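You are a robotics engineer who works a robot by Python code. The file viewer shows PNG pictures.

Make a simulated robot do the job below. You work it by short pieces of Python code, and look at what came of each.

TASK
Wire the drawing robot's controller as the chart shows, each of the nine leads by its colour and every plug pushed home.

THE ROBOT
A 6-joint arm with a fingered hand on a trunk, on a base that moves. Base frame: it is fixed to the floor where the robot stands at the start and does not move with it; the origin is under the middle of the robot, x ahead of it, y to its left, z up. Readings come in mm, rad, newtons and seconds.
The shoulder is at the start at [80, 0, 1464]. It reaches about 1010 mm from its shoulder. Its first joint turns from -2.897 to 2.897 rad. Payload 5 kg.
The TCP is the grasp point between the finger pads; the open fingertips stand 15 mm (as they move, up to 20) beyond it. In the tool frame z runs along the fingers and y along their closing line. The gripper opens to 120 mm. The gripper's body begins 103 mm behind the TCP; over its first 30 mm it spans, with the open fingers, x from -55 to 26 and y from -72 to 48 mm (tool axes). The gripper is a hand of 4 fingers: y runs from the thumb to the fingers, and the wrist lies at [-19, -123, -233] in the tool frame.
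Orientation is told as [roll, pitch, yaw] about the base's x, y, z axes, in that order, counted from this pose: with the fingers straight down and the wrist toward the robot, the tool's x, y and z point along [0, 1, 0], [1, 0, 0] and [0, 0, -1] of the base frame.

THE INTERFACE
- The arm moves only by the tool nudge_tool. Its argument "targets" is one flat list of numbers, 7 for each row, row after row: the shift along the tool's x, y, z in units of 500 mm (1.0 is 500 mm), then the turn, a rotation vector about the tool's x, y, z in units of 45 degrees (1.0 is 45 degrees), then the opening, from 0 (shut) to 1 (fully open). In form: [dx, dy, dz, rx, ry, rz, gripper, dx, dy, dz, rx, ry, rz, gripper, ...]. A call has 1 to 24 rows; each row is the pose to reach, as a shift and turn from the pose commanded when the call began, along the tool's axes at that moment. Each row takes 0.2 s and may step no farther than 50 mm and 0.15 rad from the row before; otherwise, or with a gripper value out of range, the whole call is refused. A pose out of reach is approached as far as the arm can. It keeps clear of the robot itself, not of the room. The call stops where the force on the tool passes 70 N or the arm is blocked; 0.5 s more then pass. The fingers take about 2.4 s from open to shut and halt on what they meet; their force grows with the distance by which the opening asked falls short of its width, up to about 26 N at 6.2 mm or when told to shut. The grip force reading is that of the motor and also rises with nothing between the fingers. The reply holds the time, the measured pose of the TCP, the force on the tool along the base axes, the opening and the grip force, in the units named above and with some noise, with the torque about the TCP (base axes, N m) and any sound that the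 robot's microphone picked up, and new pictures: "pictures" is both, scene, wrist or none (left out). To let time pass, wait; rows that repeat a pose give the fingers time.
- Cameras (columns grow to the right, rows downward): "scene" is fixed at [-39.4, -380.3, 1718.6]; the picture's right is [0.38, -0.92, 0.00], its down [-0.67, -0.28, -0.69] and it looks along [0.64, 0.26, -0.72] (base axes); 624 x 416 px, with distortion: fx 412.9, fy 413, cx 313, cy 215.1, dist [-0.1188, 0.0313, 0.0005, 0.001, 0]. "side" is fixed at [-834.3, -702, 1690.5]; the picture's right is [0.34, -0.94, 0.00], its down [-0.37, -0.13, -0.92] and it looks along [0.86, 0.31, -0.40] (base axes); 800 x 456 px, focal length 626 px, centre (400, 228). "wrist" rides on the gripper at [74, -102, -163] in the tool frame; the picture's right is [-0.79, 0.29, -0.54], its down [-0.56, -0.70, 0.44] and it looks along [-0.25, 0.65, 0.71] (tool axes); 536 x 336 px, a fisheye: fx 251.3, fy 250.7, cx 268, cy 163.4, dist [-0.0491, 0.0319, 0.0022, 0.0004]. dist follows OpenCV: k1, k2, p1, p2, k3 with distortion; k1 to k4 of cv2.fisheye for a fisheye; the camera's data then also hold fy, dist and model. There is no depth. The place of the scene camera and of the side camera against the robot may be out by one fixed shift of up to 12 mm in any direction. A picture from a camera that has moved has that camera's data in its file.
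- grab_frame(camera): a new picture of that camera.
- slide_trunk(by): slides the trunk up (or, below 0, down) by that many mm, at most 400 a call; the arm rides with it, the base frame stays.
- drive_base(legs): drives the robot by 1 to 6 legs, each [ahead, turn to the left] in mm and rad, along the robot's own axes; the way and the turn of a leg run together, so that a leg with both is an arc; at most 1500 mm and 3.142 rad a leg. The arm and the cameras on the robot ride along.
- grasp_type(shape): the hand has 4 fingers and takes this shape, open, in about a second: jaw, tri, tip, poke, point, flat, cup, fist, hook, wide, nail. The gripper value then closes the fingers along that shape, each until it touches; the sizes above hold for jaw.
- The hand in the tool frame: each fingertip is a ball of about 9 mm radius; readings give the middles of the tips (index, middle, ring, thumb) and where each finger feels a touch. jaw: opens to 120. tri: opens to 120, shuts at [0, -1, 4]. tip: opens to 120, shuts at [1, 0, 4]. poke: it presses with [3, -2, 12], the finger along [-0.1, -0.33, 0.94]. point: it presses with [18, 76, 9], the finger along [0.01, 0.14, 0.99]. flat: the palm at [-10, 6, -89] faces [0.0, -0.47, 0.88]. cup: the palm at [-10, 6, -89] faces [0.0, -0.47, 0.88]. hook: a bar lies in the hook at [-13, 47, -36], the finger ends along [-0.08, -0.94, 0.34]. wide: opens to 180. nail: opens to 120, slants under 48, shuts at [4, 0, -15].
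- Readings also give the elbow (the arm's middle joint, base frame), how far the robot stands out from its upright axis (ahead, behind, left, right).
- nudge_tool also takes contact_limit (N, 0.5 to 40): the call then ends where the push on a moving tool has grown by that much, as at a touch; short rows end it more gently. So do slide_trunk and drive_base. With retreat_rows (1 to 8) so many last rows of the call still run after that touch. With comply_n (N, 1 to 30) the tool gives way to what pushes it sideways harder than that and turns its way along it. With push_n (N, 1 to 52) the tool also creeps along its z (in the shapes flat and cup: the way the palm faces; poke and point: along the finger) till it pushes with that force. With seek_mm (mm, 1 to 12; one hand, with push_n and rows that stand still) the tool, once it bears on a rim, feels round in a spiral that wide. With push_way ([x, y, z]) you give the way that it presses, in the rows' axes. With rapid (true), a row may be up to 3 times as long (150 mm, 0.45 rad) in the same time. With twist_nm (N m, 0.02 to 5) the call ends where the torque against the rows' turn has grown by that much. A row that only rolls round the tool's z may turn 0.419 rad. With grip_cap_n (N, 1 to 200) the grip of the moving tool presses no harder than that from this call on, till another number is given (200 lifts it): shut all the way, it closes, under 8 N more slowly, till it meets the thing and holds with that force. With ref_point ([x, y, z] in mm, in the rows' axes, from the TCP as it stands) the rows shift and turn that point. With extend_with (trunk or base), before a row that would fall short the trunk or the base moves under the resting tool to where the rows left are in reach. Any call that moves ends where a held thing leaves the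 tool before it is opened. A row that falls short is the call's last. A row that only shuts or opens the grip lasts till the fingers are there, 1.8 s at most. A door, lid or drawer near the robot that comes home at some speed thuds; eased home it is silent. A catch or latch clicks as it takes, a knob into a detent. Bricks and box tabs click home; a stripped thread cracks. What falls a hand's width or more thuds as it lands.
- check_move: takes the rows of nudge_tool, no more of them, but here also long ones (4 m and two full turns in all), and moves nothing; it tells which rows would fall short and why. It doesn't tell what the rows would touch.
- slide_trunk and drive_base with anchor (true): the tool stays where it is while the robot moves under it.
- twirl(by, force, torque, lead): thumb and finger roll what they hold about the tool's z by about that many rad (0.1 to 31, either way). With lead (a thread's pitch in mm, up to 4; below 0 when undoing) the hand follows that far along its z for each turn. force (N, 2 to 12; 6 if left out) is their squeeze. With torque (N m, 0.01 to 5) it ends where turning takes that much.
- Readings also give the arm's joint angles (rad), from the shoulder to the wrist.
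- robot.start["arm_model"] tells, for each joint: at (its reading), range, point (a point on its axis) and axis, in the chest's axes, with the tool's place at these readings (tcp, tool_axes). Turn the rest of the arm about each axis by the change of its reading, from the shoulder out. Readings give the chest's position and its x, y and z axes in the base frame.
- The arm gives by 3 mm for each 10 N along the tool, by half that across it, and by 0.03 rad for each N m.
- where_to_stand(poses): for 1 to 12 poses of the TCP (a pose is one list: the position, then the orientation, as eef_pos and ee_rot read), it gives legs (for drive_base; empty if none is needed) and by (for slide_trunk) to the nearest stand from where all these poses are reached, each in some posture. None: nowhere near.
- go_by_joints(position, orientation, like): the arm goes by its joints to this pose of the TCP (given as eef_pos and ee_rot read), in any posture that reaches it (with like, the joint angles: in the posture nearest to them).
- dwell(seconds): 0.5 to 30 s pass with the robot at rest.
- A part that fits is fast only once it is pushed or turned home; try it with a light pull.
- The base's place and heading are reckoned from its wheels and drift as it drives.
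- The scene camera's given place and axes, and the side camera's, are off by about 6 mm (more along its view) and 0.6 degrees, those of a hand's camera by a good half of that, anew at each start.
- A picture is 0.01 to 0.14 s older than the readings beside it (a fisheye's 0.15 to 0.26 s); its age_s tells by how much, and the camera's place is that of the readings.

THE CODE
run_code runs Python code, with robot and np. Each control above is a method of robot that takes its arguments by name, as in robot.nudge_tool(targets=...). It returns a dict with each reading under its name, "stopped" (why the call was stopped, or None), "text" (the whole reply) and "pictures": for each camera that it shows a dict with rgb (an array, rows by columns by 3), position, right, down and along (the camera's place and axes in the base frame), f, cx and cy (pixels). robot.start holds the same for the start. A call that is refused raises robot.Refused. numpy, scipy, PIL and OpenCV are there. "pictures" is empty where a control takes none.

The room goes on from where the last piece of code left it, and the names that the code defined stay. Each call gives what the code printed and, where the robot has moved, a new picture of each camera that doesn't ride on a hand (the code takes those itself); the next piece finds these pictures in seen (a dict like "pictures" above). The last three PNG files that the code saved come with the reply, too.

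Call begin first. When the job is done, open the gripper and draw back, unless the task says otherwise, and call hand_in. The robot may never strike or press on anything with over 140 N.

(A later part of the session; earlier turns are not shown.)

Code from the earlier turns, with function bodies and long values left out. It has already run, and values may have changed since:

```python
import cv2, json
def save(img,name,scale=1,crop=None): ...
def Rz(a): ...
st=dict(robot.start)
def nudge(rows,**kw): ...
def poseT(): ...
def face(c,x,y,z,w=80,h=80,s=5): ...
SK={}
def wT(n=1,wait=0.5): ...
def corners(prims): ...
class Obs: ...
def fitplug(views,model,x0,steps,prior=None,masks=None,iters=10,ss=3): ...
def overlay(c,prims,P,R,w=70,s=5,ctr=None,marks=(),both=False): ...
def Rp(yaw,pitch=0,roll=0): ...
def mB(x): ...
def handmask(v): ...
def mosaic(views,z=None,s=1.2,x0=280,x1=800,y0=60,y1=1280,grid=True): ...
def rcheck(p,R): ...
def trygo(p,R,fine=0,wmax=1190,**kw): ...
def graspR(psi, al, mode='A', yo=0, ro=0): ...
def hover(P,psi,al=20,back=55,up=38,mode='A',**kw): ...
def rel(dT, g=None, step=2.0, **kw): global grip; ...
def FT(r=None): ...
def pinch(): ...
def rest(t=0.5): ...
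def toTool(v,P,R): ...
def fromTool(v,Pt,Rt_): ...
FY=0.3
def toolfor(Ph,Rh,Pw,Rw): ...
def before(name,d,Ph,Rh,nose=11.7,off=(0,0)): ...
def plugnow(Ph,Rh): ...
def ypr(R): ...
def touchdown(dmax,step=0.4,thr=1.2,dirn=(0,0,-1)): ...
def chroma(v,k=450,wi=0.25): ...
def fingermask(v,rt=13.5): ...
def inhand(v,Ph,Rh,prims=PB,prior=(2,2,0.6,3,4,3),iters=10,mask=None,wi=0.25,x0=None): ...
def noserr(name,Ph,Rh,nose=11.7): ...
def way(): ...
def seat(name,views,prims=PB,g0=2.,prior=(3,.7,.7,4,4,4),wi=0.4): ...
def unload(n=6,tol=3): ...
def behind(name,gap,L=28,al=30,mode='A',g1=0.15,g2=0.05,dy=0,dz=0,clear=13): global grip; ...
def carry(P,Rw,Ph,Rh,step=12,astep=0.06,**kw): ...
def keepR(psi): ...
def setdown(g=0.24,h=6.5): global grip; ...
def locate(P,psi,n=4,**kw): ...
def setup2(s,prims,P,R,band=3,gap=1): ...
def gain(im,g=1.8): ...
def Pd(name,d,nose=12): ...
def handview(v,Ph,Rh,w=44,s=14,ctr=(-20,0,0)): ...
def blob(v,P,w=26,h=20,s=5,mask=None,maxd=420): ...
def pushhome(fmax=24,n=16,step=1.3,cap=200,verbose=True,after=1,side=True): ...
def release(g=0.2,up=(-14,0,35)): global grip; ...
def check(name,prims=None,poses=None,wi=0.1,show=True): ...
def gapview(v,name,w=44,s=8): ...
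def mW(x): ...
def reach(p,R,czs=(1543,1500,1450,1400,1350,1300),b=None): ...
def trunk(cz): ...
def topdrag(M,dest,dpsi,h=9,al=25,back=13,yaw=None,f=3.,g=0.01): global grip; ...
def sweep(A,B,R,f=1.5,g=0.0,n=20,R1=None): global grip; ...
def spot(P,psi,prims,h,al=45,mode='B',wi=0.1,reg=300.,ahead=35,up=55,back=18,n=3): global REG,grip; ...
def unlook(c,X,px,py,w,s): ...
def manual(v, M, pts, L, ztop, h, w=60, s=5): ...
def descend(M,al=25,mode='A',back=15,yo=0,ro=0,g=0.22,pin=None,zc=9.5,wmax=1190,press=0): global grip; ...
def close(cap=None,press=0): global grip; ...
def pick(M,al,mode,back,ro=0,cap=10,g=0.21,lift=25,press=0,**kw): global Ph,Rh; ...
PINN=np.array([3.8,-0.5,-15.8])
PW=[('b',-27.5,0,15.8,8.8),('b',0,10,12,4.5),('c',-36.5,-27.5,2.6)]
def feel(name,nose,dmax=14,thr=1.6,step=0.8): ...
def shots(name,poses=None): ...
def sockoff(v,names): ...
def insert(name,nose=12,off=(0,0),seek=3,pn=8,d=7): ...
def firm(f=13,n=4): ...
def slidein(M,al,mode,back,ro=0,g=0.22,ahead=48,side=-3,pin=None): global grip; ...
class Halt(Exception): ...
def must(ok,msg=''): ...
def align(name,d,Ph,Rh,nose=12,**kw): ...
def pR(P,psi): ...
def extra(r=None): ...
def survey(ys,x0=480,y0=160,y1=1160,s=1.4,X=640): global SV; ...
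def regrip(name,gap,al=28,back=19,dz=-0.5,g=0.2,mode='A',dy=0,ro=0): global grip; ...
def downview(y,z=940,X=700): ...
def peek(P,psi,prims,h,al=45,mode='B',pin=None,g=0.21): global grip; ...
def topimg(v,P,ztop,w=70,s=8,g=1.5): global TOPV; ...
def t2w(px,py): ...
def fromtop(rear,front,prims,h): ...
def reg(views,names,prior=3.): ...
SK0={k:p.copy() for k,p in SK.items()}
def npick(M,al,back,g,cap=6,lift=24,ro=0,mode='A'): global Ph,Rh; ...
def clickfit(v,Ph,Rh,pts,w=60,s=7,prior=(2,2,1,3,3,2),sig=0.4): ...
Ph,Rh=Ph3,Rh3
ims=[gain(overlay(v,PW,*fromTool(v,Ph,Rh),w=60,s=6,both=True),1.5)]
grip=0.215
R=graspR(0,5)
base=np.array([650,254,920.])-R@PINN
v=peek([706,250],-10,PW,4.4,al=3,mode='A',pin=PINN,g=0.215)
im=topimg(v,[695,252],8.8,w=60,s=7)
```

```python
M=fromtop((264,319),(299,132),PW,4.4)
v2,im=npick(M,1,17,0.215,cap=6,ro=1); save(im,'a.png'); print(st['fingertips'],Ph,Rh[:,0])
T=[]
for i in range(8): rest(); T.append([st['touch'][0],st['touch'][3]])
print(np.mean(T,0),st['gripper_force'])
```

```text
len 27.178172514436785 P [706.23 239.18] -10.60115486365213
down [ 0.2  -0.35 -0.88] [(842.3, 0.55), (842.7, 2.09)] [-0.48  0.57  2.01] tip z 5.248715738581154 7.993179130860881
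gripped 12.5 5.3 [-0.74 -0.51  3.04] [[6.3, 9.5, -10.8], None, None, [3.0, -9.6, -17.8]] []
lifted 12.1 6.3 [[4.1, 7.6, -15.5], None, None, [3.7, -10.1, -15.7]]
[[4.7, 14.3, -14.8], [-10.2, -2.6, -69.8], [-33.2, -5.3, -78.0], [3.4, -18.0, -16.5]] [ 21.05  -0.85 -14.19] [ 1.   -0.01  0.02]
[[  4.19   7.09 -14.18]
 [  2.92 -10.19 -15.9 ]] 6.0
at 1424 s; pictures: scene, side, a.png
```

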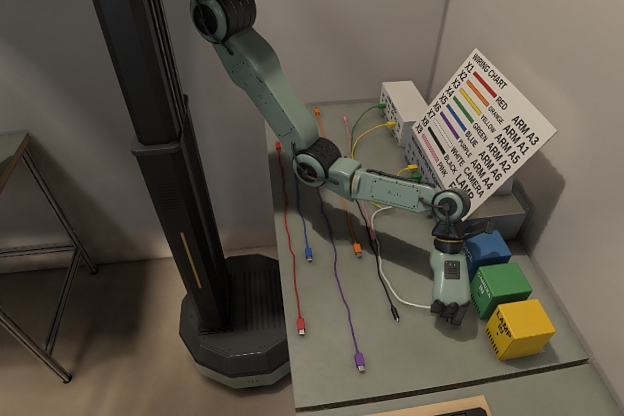

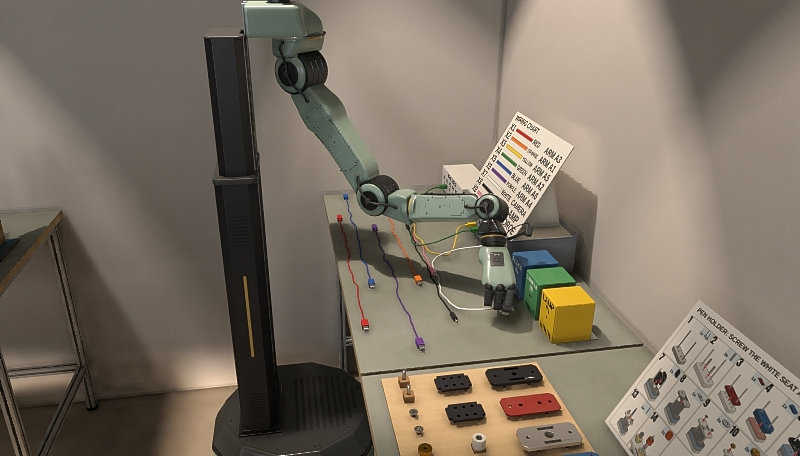

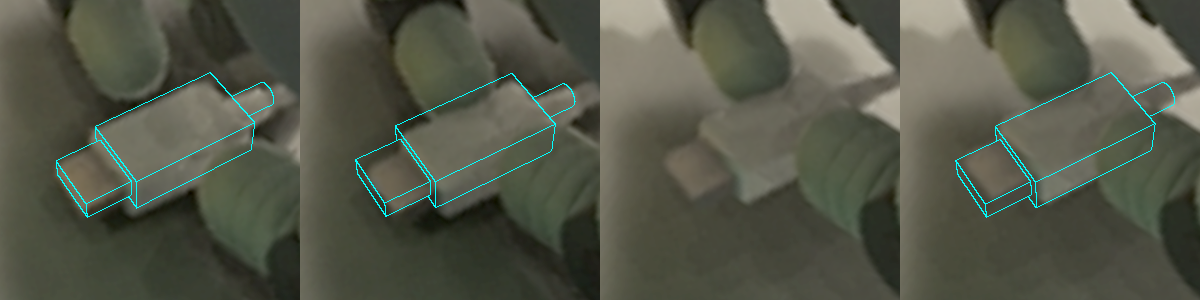

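```python
must(carry(Pd('CAMERA',50,9),Rp(FY),Ph,Rh,fine=1,contact_limit=6)); v=wT(6)
print(st['finger_gap'],st['gripper_force'],st['touch'])
def stretch(im): 
    lo,hi=np.percentile(im,[1,99.5]); return np.clip((im-lo)/(hi-lo)*255,0,255).astype(np.uint8)
im=overlay(v,PW,*fromTool(v,Ph,Rh),w=50,s=12,both=True); save(np.hstack([stretch(gain(im[:,:600],1.5)),gain(im[:,600:],1.5)]),'a.png')
```

```text
12.1 6.0 [[3.8, 6.8, -14.3], None, None, [3.4, -9.2, -15.9]]
at 1427 s; pictures: scene, side, a.png
```

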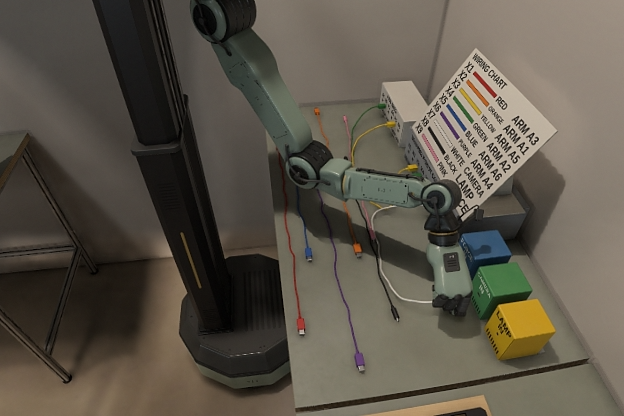

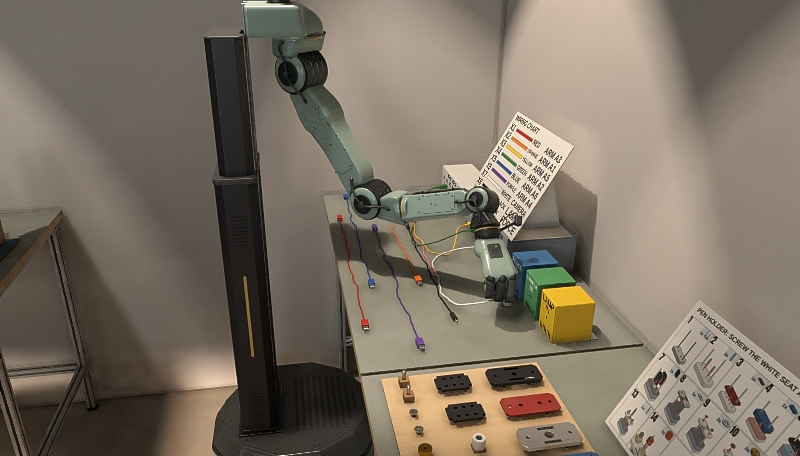

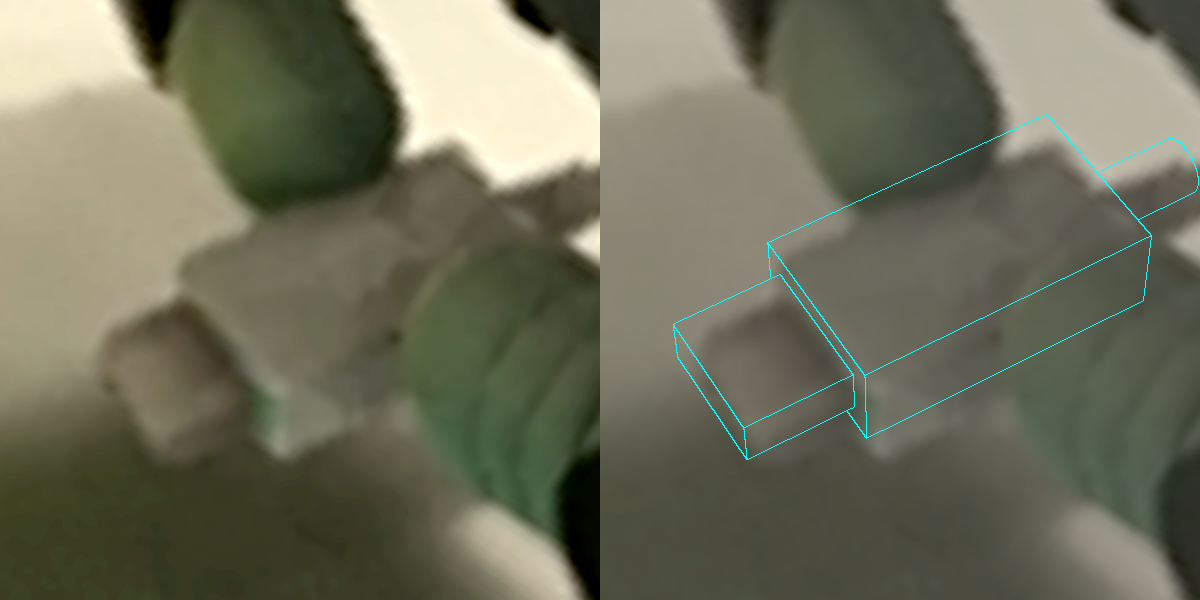

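```python
Ph0,Rh0=Ph,Rh
Ph,Rh=clickfit(v,Ph,Rh,[((0,-7.9,4.4),(180,264)),((-27.5,-7.9,4.4),(455,141)),((0,7.9,4.4),(280,392)),((0,7.9,-4.4),(283,459)),((8.7,-5.8,2.2),(102,345)),((8.7,5.8,-2.2),(171,464))],w=50,s=12,prior=(2,2,.6,3,3,3))
must(carry(Pd('CAMERA',12,9),Rp(FY),Ph,Rh,fine=1,contact_limit=6))
def probe(name,nose,offs,deep=3.2,thr=1.2,d=3.5):
    for off in offs:
        align(name,d,Ph,Rh,nose,off=off,n=3,tol=0.4); rest(); F0=FT()
        for i in range(22):
            e=noserr(name,Ph,Rh,nose); dd=np.array([0.7,0,0])
            if e[0]<-0.5: dd[1:]=np.clip((np.array(off)-e[1:])*0.4,-.4,.4)
            rel(dd); rest(); F=FT()-F0; e=noserr(name,Ph,Rh,nose)
            if F[0]<-thr or e[0]>deep+4: break
        print('probe',off,e,F,st['gripper_force'],st.get('touch'))
        if e[0]>deep: return True
        rel([-(e[0]+d),0,0],step=1)
    return False
ok=probe('CAMERA',9,[(0,0)])
v=wT(4); im=overlay(v,PW,*fromTool(v,Ph,Rh),w=50,s=9,both=True); save(gain(im,1.5),'a.png')
```

```text
clickfit [ 0.19  2.4  -0.32  0.73  1.92  2.66] 0.5540196202915411
probe (0, 0) [-0.68 -1.67  0.42] [-2.41  0.   -0.2 ] 5.4 [[4.1, 7.3, -13.9], None, None, [2.9, -9.7, -16.1]]
at 1441 s; pictures: scene, side, a.png
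```

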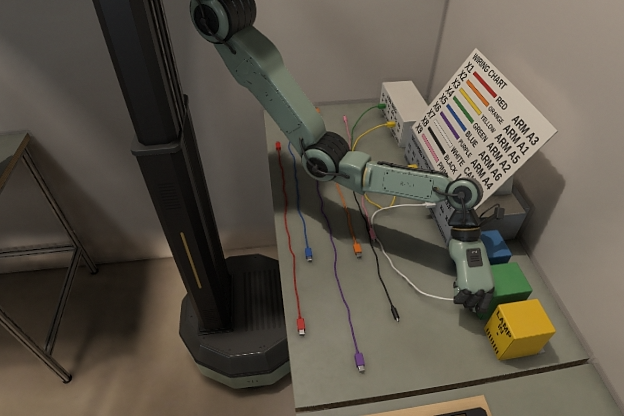

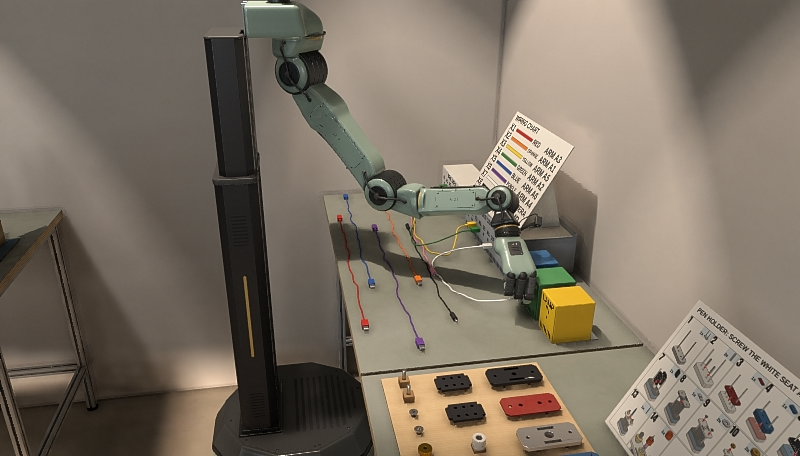

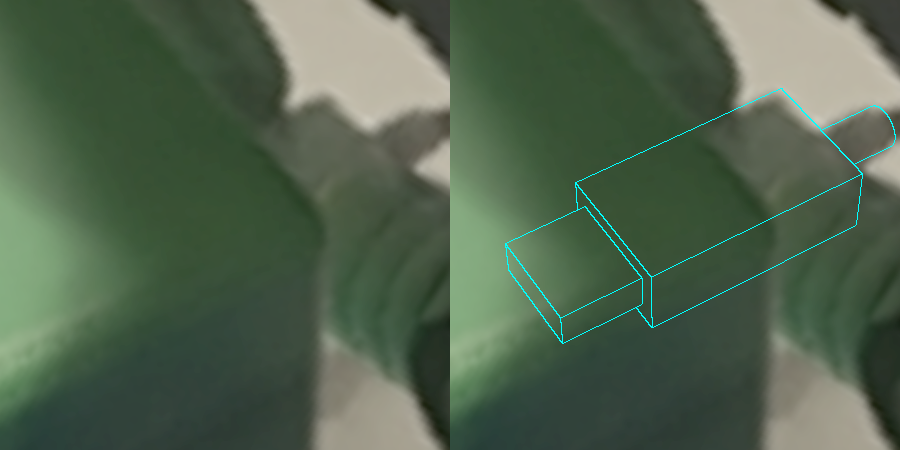

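```python
ok=probe('CAMERA',9,[(0.7,0),(0.7,1.2),(0.7,-1.2),(2,0),(-0.7,0.8),(-0.7,-0.8)],deep=2.5,d=3)
print(ok)
v=wT(4); im=overlay(v,PW,*fromTool(v,Ph,Rh),w=50,s=7,both=True); save(gain(im,1.5),'a.png')
```

```text
probe (0.7, 0) [0.02 1.28 0.72] [-2.01 -0.4   0.24] 5.8 [[4.6, 6.2, -14.0], None, None, [3.8, -9.5, -15.9]]
probe (0.7, 1.2) [-0.39  1.18  0.92] [-2.03  0.2   0.54] 6.3 [[4.7, 6.9, -13.6], None, None, [3.6, -10.0, -16.1]]
probe (0.7, -1.2) [-1.58  0.42 -1.08] [-2.42  0.93  0.24] 5.7 [[3.8, 5.6, -13.4], None, None, [3.3, -10.8, -15.8]]
probe (2, 0) [-1.7   1.72  0.62] [-2.03 -0.5   1.25] 5.4 [[5.5, 7.1, -14.8], None, None, [3.0, -10.1, -15.8]]
probe (-0.7, 0.8) [ 0.2  -0.57  1.82] [-2.03 -0.55 -0.07] 6.1 [[4.0, 5.9, -13.6], None, None, [2.5, -9.9, -16.4]]
probe (-0.7, -0.8) [-0.25  0.04 -0.98] [-1.75  0.52  0.18] 6.4 [[4.3, 7.0, -13.1], None, None, [3.1, -10.6, -15.8]]
False
at 1493 s; pictures: scene, side, a.png
```

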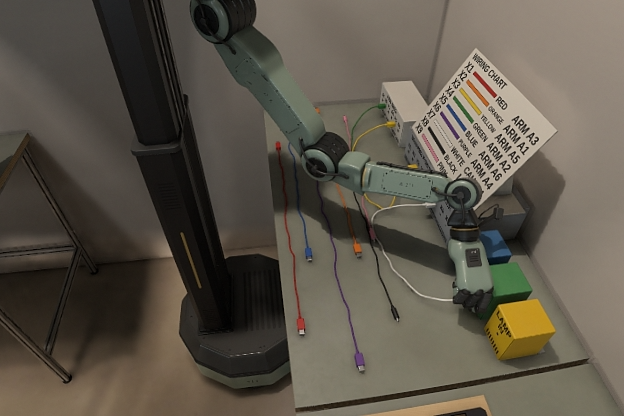

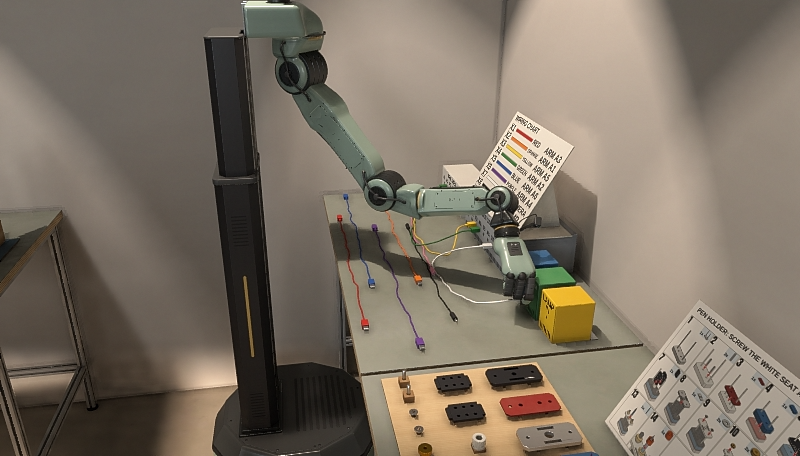

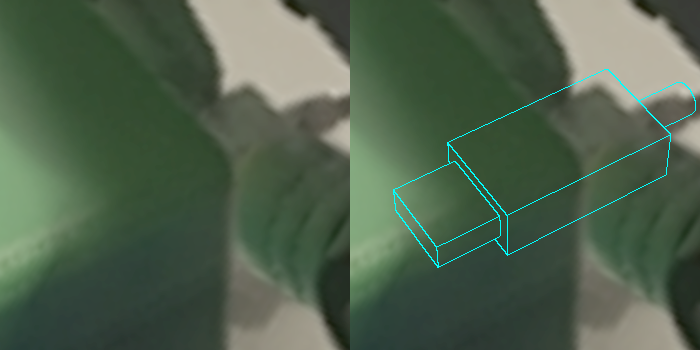

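```python
rel([-45,0,0],step=5); v=wT(6); print(st['finger_gap'],st['gripper_force'],st['touch'],st['fingertips'])
im=overlay(v,PW,*fromTool(v,Ph,Rh),w=50,s=12,both=True); save(np.hstack([stretch(gain(im[:,:600],1.5)),gain(im[:,600:],1.5)]),'a.png')
rel([-60,0,0],step=6); va=wT(4); reg([va],['FORCE','CAMERA','LAMP']); save(gain(face(va,*SK['CAMERA'],40,30,14),1.5),'b.png')
```

```text
11.1 6.1 [[4.9, 6.3, -14.7], None, None, [4.1, -10.1, -15.0]] [[5.0, 14.3, -15.2], [-10.2, -2.6, -69.8], [-33.2, -5.3, -78.0], [5.2, -18.3, -16.2]]
reg ['FORCE', 'CAMERA'] [-0.92 -0.35 -0.63] sd [0.17 0.14 0.36] res 0.027887150662763815
at 1499 s; pictures: scene, side, a.png, b.png
```

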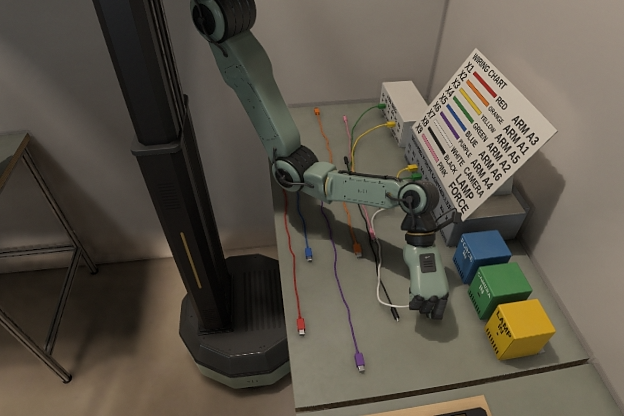

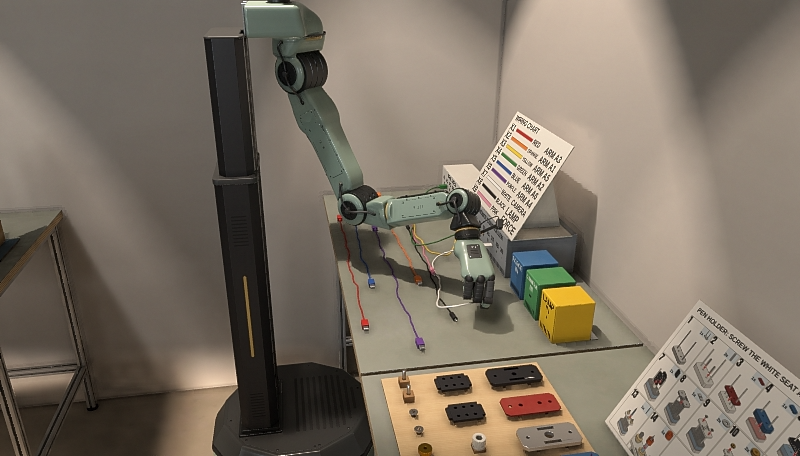

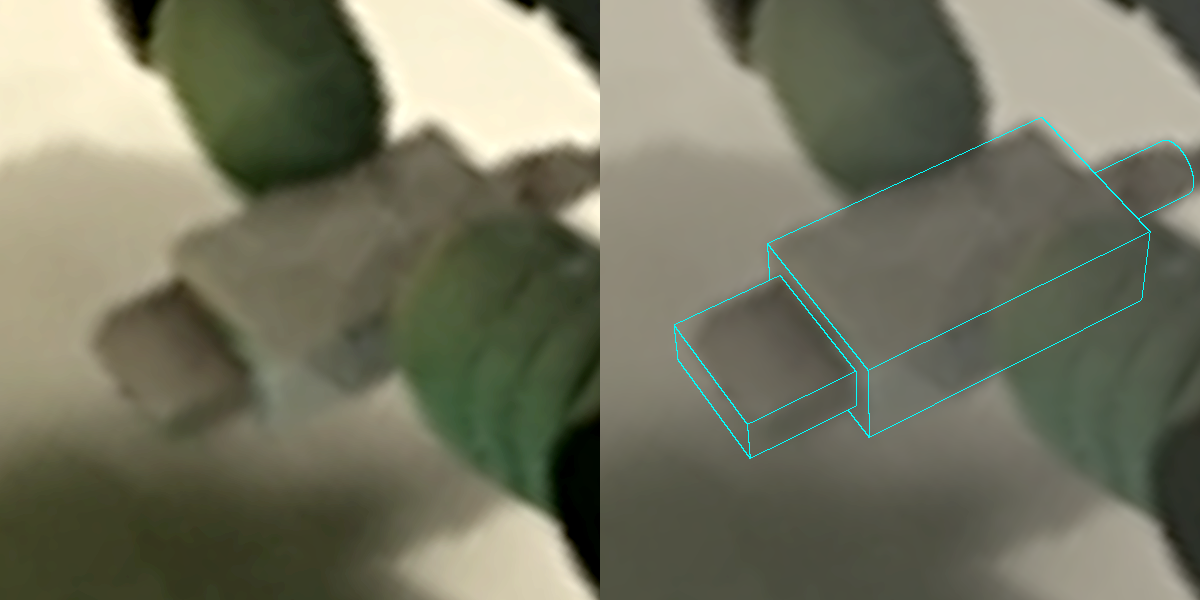

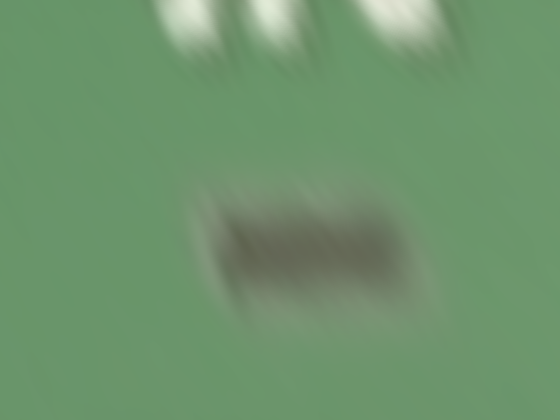

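```python
must(carry(Pd('CAMERA',12,9),Rp(FY),Ph,Rh,contact_limit=6))
ok=probe('CAMERA',9,[(1.2,2.2),(0.2,2.8),(2.2,2.4),(1.2,3.6),(-1,2.5)],deep=2.5,d=3.5)
print(ok)
v=wT(4); im=overlay(v,PW,*fromTool(v,Ph,Rh),w=50,s=7,both=True); save(gain(im,1.5),'a.png')
```

```text
probe (1.2, 2.2) [-1.43  0.81  3.45] [-2.15  0.18  0.38] 6.0 [[5.2, 7.3, -14.8], None, None, [2.8, -9.7, -16.5]]
probe (0.2, 2.8) [-1.    0.55  2.55] [-2.77  0.37  0.97] 6.1 [[5.1, 7.6, -15.0], None, None, [2.9, -10.3, -15.3]]
probe (2.2, 2.4) [0.98 2.52 1.05] [-1.28  0.33  0.1 ] 6.3 [[5.0, 6.3, -13.8], None, None, [3.1, -10.2, -16.8]]
probe (1.2, 3.6) [-0.17  0.18  3.45] [-1.63  0.63  0.22] 6.2 [[3.8, 6.7, -14.9], None, None, [2.5, -10.3, -16.4]]
probe (-1, 2.5) [ 0.04 -0.64  2.55] [-3.15  0.34  0.22] 5.7 [[4.2, 7.8, -14.2], None, None, [1.8, -9.9, -16.2]]
False
at 1555 s; pictures: scene, side, a.png
```

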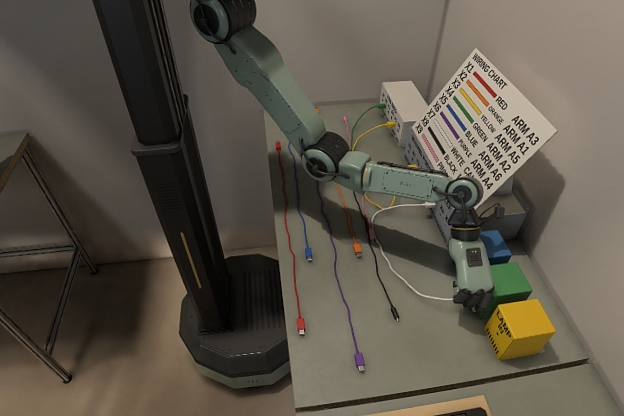

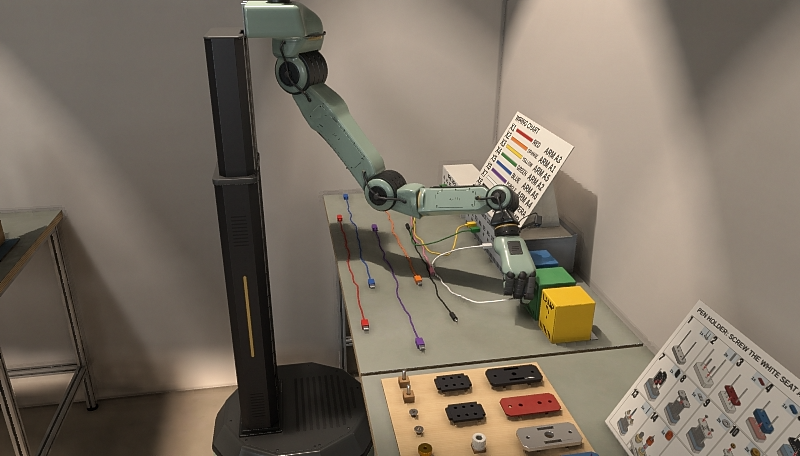

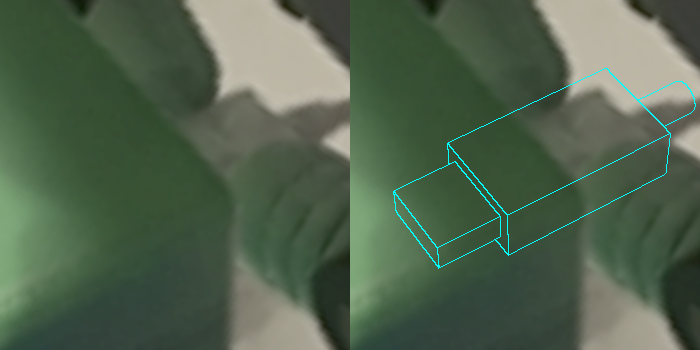

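```python
nudge([[0]*6+[grip]]*4,grip_cap_n=11); rest(); print(st['finger_gap'],st['gripper_force'],st['touch'])
v=wT(3); ims=[gain(overlay(v,PW,*fromTool(v,Ph,Rh),w=50,s=7),1.5)]
print(align('CAMERA',2.5,Ph,Rh,9,off=(-0.5,1.0),n=3,tol=.5))
r=nudge([[0]*6+[grip]]*6,push_n=4,seek_mm=3.5,push_way=way()); print(extra())
rest(); print(noserr('CAMERA',Ph,Rh,9),FT(),st['finger_gap'],st['gripper_force'],st.get('touch'),st['torque'])
v=wT(3); ims.append(gain(overlay(v,PW,*fromTool(v,Ph,Rh),w=50,s=7,both=True),1.5)); save(np.hstack(ims),'a.png')
```

```text
11.1 11.1 [[4.4, 7.3, -12.8], None, None, [3.5, -10.2, -14.8]]
[-2.37 -0.6  -0.38]
['the tool went since the first touch: [0.0, -0.9, -3.3]']
[-0.02 -1.01 -2.55] [-4.4  -0.21  0.17] 11.1 11.1 [[5.0, 6.7, -13.6], None, None, [3.4, -9.8, -15.2]] [-0.06, -0.04, -0.03]
at 1578 s; pictures: scene, side, a.png
```

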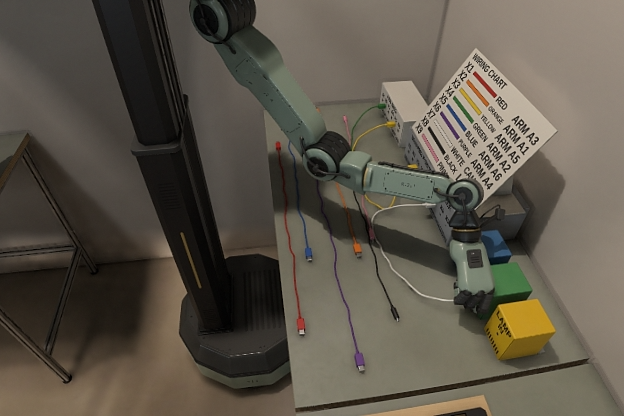

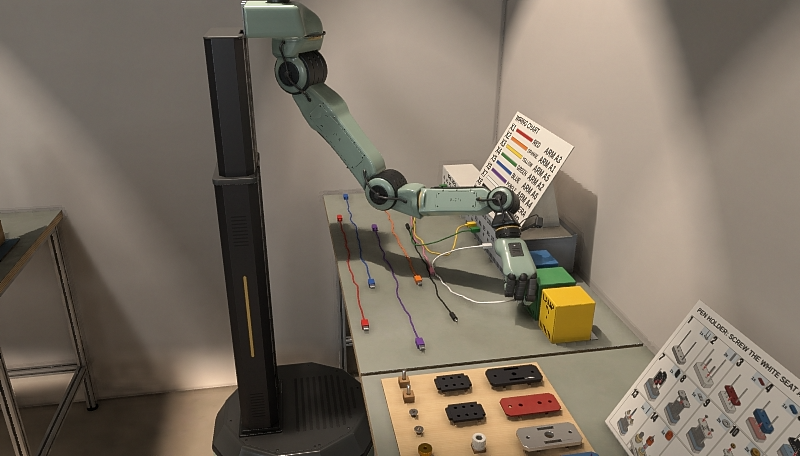

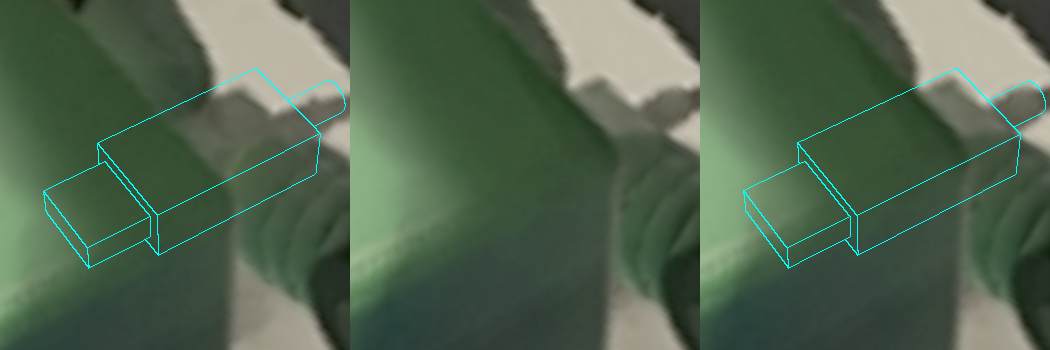

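```python
def raster(name,nose,zs,amp=4.5,y0=0.,pn=3,sink=2.0,seg=3):
    rest(); xs=[]; sgn=1
    for z in zs:
        for k in range(seg):
            e=noserr(name,Ph,Rh,nose); ty=y0+sgn*amp*(2*(k+1)/seg-1); d=np.array([0,np.clip(ty-e[1],-4.5,4.5),np.clip(z-e[2],-1.2,1.2)])
            dt=poseT()[1].T@d; n=4
            r=nudge([list(dt*j/n/500)+[0,0,0,grip] for j in range(1,n+1)],push_n=pn,push_way=way())
            e=noserr(name,Ph,Rh,nose); xs.append(e[0]); print('(%.1f %.1f %.1f|%.1f %.1f)'%(*e,*FT()[1:]),end=' ')
            if r['stopped']: print(r['stopped'])
            if len(xs)>2 and e[0]>np.median(xs)+sink: print('SINK'); return True
        print(); sgn=-sgn
    return False
rel([-3,0,0],step=1); print(align('CAMERA',2.5,Ph,Rh,9,off=(-3,3.8),n=3,tol=.5)); feel('CAMERA',9,dmax=6)
ok=raster('CAMERA',9,np.arange(3.8,-3.1,-0.7))
print(ok,st['finger_gap'],st['gripper_force'],st.get('touch'))
v=wT(3); save(gain(overlay(v,PW,*fromTool(v,Ph,Rh),w=50,s=7,both=True),1.5),'a.png')
```

```text
[-3.65 -3.56  4.22]
feel [-0.14 -1.99  3.65] [-1.9  -0.97  0.68] 10.9 10.9 [-0.03, -0.03, -0.02]
(0.1 -1.6 3.6|0.4 0.3) (-0.2 1.2 2.8|-0.7 0.6) (0.7 4.1 4.3|-1.1 -0.9) 
(2.6 2.3 2.8|-0.5 0.5) SINK
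True 11.1 11.2 [[3.5, 7.5, -12.5], None, None, [1.8, -9.7, -13.9]]
at 1592 s; pictures: scene, side, a.png
```

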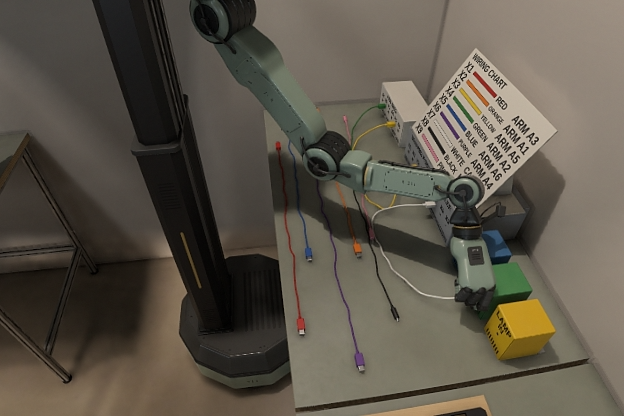

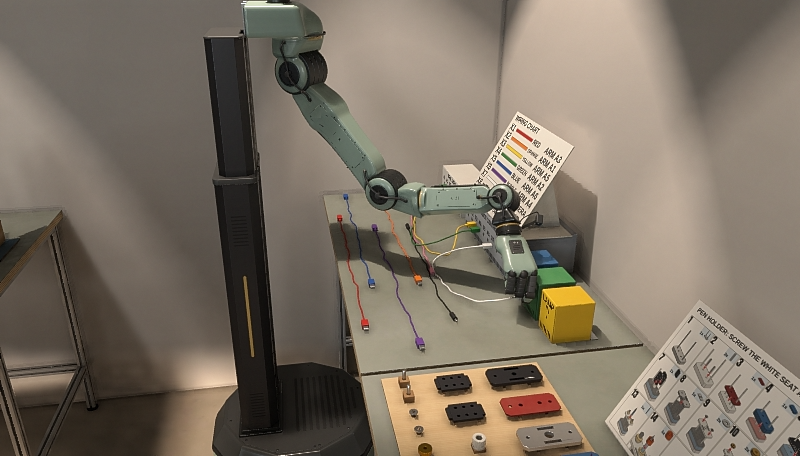

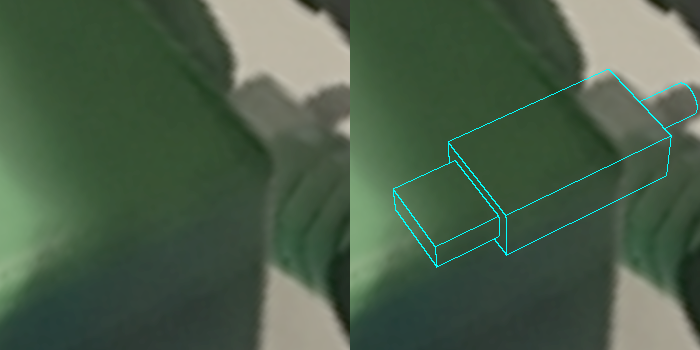

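```python
r=nudge([[0]*6+[grip]]*10,push_n=5,push_way=way()); rest(); e=noserr('CAMERA',Ph,Rh,9); print(extra(r),e,FT(),st.get('touch'))
if e[0]>4:
    ok=pushhome(fmax=19,n=12); print(ok,noserr('CAMERA',Ph,Rh,9),st['torque'])
    if ok: firm()
v=wT(3); save(gain(overlay(v,PW,*fromTool(v,Ph,Rh),w=50,s=7,both=True),1.5),'a.png')
```

```text
[] [3.14 1.47 2.55] [-4.84  0.57  0.72] [[3.5, 7.5, -13.2], None, None, [2.0, -9.7, -13.9]]
at 1595 s; pictures: scene, side, a.png
```

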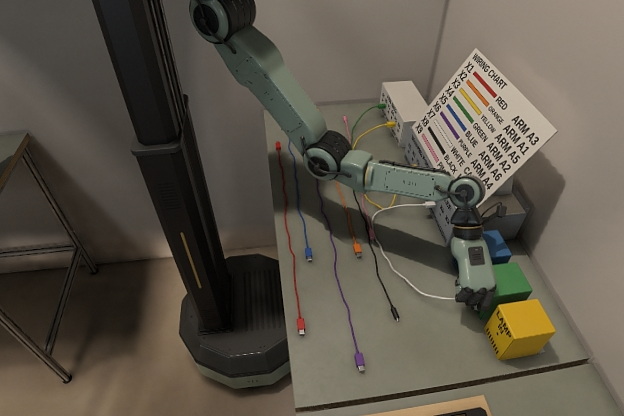

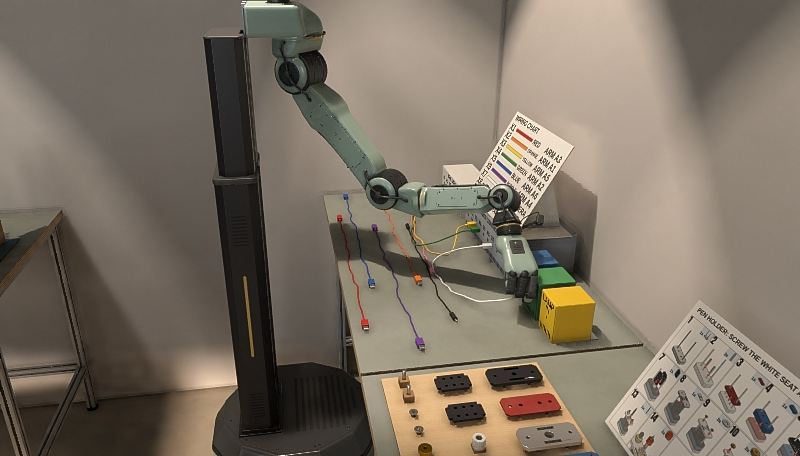

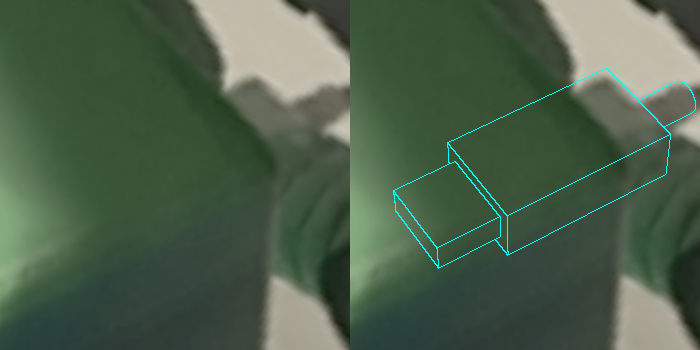

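```python
import inspect
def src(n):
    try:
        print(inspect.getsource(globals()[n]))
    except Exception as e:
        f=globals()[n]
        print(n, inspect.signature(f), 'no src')
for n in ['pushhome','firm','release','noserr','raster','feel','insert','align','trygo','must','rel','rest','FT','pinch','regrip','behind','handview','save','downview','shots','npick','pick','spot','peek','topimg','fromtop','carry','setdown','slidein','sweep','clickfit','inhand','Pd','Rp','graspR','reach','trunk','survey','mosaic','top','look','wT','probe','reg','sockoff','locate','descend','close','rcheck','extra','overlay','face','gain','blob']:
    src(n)
print(noserr('CAMERA',Ph,Rh,9))
f=robot.grab_frame(camera='wrist')
print(f.keys())
```

```text
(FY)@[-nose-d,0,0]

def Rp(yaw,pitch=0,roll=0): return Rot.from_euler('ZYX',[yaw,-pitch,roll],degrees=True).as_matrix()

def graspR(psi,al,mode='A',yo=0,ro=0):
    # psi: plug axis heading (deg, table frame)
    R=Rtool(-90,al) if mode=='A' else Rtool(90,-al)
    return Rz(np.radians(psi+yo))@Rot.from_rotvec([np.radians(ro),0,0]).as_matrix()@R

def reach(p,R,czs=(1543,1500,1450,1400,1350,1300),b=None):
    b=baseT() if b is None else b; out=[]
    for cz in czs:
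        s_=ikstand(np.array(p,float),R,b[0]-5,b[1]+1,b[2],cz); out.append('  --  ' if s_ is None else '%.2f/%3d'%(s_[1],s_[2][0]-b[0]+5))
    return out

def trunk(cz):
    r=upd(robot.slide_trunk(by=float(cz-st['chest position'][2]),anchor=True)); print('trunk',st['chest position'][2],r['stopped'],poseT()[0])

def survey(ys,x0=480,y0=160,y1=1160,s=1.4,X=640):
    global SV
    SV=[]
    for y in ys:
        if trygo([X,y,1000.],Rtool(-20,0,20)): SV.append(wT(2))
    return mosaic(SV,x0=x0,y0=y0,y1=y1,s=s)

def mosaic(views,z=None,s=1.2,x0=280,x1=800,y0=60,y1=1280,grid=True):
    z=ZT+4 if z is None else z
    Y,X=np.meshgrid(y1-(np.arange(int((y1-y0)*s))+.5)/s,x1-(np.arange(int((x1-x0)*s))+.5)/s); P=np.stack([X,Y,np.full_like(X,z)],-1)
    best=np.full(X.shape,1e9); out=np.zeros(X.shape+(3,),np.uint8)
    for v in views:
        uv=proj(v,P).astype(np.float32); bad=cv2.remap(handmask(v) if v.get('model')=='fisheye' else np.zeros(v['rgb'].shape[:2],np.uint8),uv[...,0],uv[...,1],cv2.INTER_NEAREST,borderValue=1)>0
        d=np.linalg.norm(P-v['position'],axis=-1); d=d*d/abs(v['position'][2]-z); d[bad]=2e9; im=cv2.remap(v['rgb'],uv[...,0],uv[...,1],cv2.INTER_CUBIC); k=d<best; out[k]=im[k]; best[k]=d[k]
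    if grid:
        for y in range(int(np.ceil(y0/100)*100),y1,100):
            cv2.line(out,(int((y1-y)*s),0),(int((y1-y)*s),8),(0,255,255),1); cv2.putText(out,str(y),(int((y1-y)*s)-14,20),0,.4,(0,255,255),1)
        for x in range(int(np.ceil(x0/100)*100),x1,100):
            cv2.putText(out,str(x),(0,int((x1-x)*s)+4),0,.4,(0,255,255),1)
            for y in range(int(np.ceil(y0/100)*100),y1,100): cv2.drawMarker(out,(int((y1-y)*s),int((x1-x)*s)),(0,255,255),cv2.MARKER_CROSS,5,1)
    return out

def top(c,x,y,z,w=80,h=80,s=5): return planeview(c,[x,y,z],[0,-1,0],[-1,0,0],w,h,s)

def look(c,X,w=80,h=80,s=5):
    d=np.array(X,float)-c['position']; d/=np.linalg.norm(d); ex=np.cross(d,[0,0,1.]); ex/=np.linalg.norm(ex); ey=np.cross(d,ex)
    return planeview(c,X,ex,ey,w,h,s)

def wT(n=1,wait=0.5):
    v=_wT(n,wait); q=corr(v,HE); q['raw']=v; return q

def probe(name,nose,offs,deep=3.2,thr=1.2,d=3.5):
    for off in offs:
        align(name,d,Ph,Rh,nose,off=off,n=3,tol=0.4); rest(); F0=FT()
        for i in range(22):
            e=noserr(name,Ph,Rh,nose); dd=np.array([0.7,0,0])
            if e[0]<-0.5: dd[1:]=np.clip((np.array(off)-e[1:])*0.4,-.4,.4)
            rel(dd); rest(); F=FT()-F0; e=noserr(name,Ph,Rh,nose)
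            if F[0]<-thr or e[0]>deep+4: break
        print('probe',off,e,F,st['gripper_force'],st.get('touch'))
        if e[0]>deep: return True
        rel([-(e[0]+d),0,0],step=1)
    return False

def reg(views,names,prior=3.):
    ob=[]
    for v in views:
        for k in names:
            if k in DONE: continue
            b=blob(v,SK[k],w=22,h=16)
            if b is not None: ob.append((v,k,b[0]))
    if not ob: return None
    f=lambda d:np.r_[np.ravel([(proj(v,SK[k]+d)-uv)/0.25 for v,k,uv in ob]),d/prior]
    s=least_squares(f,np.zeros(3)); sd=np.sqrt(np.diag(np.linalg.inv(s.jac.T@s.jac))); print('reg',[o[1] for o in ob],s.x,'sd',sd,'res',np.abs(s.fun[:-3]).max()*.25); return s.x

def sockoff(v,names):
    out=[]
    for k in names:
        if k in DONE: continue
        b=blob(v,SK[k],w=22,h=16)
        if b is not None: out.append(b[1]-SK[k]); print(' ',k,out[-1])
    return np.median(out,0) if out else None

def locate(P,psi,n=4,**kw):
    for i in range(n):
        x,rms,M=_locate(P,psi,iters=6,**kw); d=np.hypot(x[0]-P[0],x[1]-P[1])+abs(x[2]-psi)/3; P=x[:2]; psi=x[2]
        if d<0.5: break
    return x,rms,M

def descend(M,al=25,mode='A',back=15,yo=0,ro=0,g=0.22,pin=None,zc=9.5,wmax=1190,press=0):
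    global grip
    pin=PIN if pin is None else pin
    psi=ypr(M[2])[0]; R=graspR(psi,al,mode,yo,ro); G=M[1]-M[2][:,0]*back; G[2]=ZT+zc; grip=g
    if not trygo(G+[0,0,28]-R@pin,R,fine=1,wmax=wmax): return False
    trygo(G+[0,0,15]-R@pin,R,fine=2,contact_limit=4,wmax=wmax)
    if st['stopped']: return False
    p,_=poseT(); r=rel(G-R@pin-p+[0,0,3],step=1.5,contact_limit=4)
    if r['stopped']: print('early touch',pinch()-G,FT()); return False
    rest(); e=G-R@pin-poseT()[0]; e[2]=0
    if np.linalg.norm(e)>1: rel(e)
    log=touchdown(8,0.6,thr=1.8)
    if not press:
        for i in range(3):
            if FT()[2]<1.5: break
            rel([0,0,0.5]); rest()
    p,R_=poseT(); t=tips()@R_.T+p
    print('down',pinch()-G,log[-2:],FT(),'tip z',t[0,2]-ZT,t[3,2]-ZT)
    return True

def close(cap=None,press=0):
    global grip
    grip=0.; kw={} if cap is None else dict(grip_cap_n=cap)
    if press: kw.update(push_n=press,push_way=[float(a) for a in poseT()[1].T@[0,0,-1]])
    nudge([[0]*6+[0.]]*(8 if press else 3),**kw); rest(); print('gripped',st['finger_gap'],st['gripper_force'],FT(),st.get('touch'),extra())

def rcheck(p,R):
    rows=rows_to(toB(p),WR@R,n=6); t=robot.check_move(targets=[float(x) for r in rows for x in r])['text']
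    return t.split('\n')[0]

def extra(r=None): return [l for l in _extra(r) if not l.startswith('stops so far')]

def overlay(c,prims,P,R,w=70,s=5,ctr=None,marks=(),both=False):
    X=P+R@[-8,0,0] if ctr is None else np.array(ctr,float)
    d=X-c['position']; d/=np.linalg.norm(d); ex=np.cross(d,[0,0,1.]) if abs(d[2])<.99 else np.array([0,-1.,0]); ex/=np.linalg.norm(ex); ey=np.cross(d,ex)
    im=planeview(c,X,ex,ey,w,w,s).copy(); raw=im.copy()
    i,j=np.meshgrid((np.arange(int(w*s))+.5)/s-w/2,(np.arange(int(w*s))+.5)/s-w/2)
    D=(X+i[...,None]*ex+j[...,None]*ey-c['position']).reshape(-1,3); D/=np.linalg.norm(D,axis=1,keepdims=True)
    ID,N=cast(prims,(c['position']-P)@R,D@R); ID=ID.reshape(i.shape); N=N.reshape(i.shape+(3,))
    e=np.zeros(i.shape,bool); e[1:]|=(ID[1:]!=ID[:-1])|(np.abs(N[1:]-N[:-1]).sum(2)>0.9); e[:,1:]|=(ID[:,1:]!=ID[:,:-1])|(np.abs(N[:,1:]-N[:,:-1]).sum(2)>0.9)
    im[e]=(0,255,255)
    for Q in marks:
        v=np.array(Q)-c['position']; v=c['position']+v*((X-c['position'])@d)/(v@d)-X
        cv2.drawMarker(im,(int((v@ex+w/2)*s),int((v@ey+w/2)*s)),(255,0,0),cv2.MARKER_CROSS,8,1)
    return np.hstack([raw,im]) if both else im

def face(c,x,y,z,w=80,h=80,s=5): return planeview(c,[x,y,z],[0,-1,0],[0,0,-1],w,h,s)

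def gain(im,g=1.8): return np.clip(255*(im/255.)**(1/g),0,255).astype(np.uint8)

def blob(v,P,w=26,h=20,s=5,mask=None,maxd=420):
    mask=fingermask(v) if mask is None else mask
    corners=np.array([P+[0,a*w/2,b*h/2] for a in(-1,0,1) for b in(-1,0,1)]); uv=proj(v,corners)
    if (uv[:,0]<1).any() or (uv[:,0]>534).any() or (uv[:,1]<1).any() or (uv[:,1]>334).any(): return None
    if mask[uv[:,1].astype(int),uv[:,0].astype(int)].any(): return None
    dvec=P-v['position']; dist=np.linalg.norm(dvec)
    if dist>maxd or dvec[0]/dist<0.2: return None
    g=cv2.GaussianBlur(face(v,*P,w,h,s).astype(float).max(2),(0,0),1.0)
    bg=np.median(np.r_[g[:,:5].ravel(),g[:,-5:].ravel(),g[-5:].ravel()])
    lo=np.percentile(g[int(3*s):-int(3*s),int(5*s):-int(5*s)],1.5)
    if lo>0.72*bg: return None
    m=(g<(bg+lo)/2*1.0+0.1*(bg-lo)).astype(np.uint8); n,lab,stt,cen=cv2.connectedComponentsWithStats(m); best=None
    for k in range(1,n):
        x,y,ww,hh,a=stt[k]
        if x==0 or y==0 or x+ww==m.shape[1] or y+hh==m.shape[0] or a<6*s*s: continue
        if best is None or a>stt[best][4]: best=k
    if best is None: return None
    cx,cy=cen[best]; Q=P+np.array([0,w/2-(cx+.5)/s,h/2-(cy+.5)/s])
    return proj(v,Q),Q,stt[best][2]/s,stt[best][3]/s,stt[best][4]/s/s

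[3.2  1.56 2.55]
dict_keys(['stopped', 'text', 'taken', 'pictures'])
at 1595 s; pictures: none, as the robot has not moved
```

```python
v=wT(3); print(st['text'])
save(np.hstack([handview(v,Ph,Rh,w=60,s=8,ctr=(-10,0,0))]),'a.png'); save(gain(v['rgb'],1.3),'b.png',scale=2)
print(ypr(plugnow(Ph,Rh)[1]))
r=nudge([[0]*6+[grip]]*8,push_n=7,push_way=way()); rest(); print(noserr('CAMERA',Ph,Rh,9),FT(),st['finger_gap'],st['gripper_force'],extra())
```

```text
time_s: 1596.0
eef_pos: [589.5, -510.6, 888.7]
ee_rot: [-0.016, -0.032, -2.629]
contact_force: [-2.0, 4.4, -0.2]
mean force: [-2.41, 4.17, 0.4]
torque: [-0.01, -0.03, 0.03]
finger_gap: 10.7
gripper_force: 10.8
shape: nail
fingertips: [[5.0, 12.7, -14.7], [-10.2, -2.6, -69.8], [-33.2, -5.3, -78.0], [1.5, -17.1, -16.6]]
touch: [[3.0, 7.0, -12.6], -, -, [1.9, -10.5, -15.3]]
joint angles: [0.63, 0.623, 0.0, 1.14, -0.559, -1.375, 0.955]
elbow: [729.3, -94.0, 1092.5]
trunk travel left (down, up): [-678.0, 162.0]
robot x, y, heading: [714.8, 241.6, -1.038]
stands out: [682.0, 296.0, 338.0, 555.0]
chest position: [714.0, 244.3, 1399.1]
chest axes: [[0.5075, -0.8617, 0.0006], [0.8617, 0.5075, 0.0001], [-0.0003, 0.0004, 1.0]]
stops so far: 1, the hardest at 71 N
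[ 0.11 -0.13  0.12]
[4.4  0.85 3.65] [-6.56  0.37  0.49] 10.8 10.7 []
at 1598 s; pictures: scene, side, a.png, b.png
```

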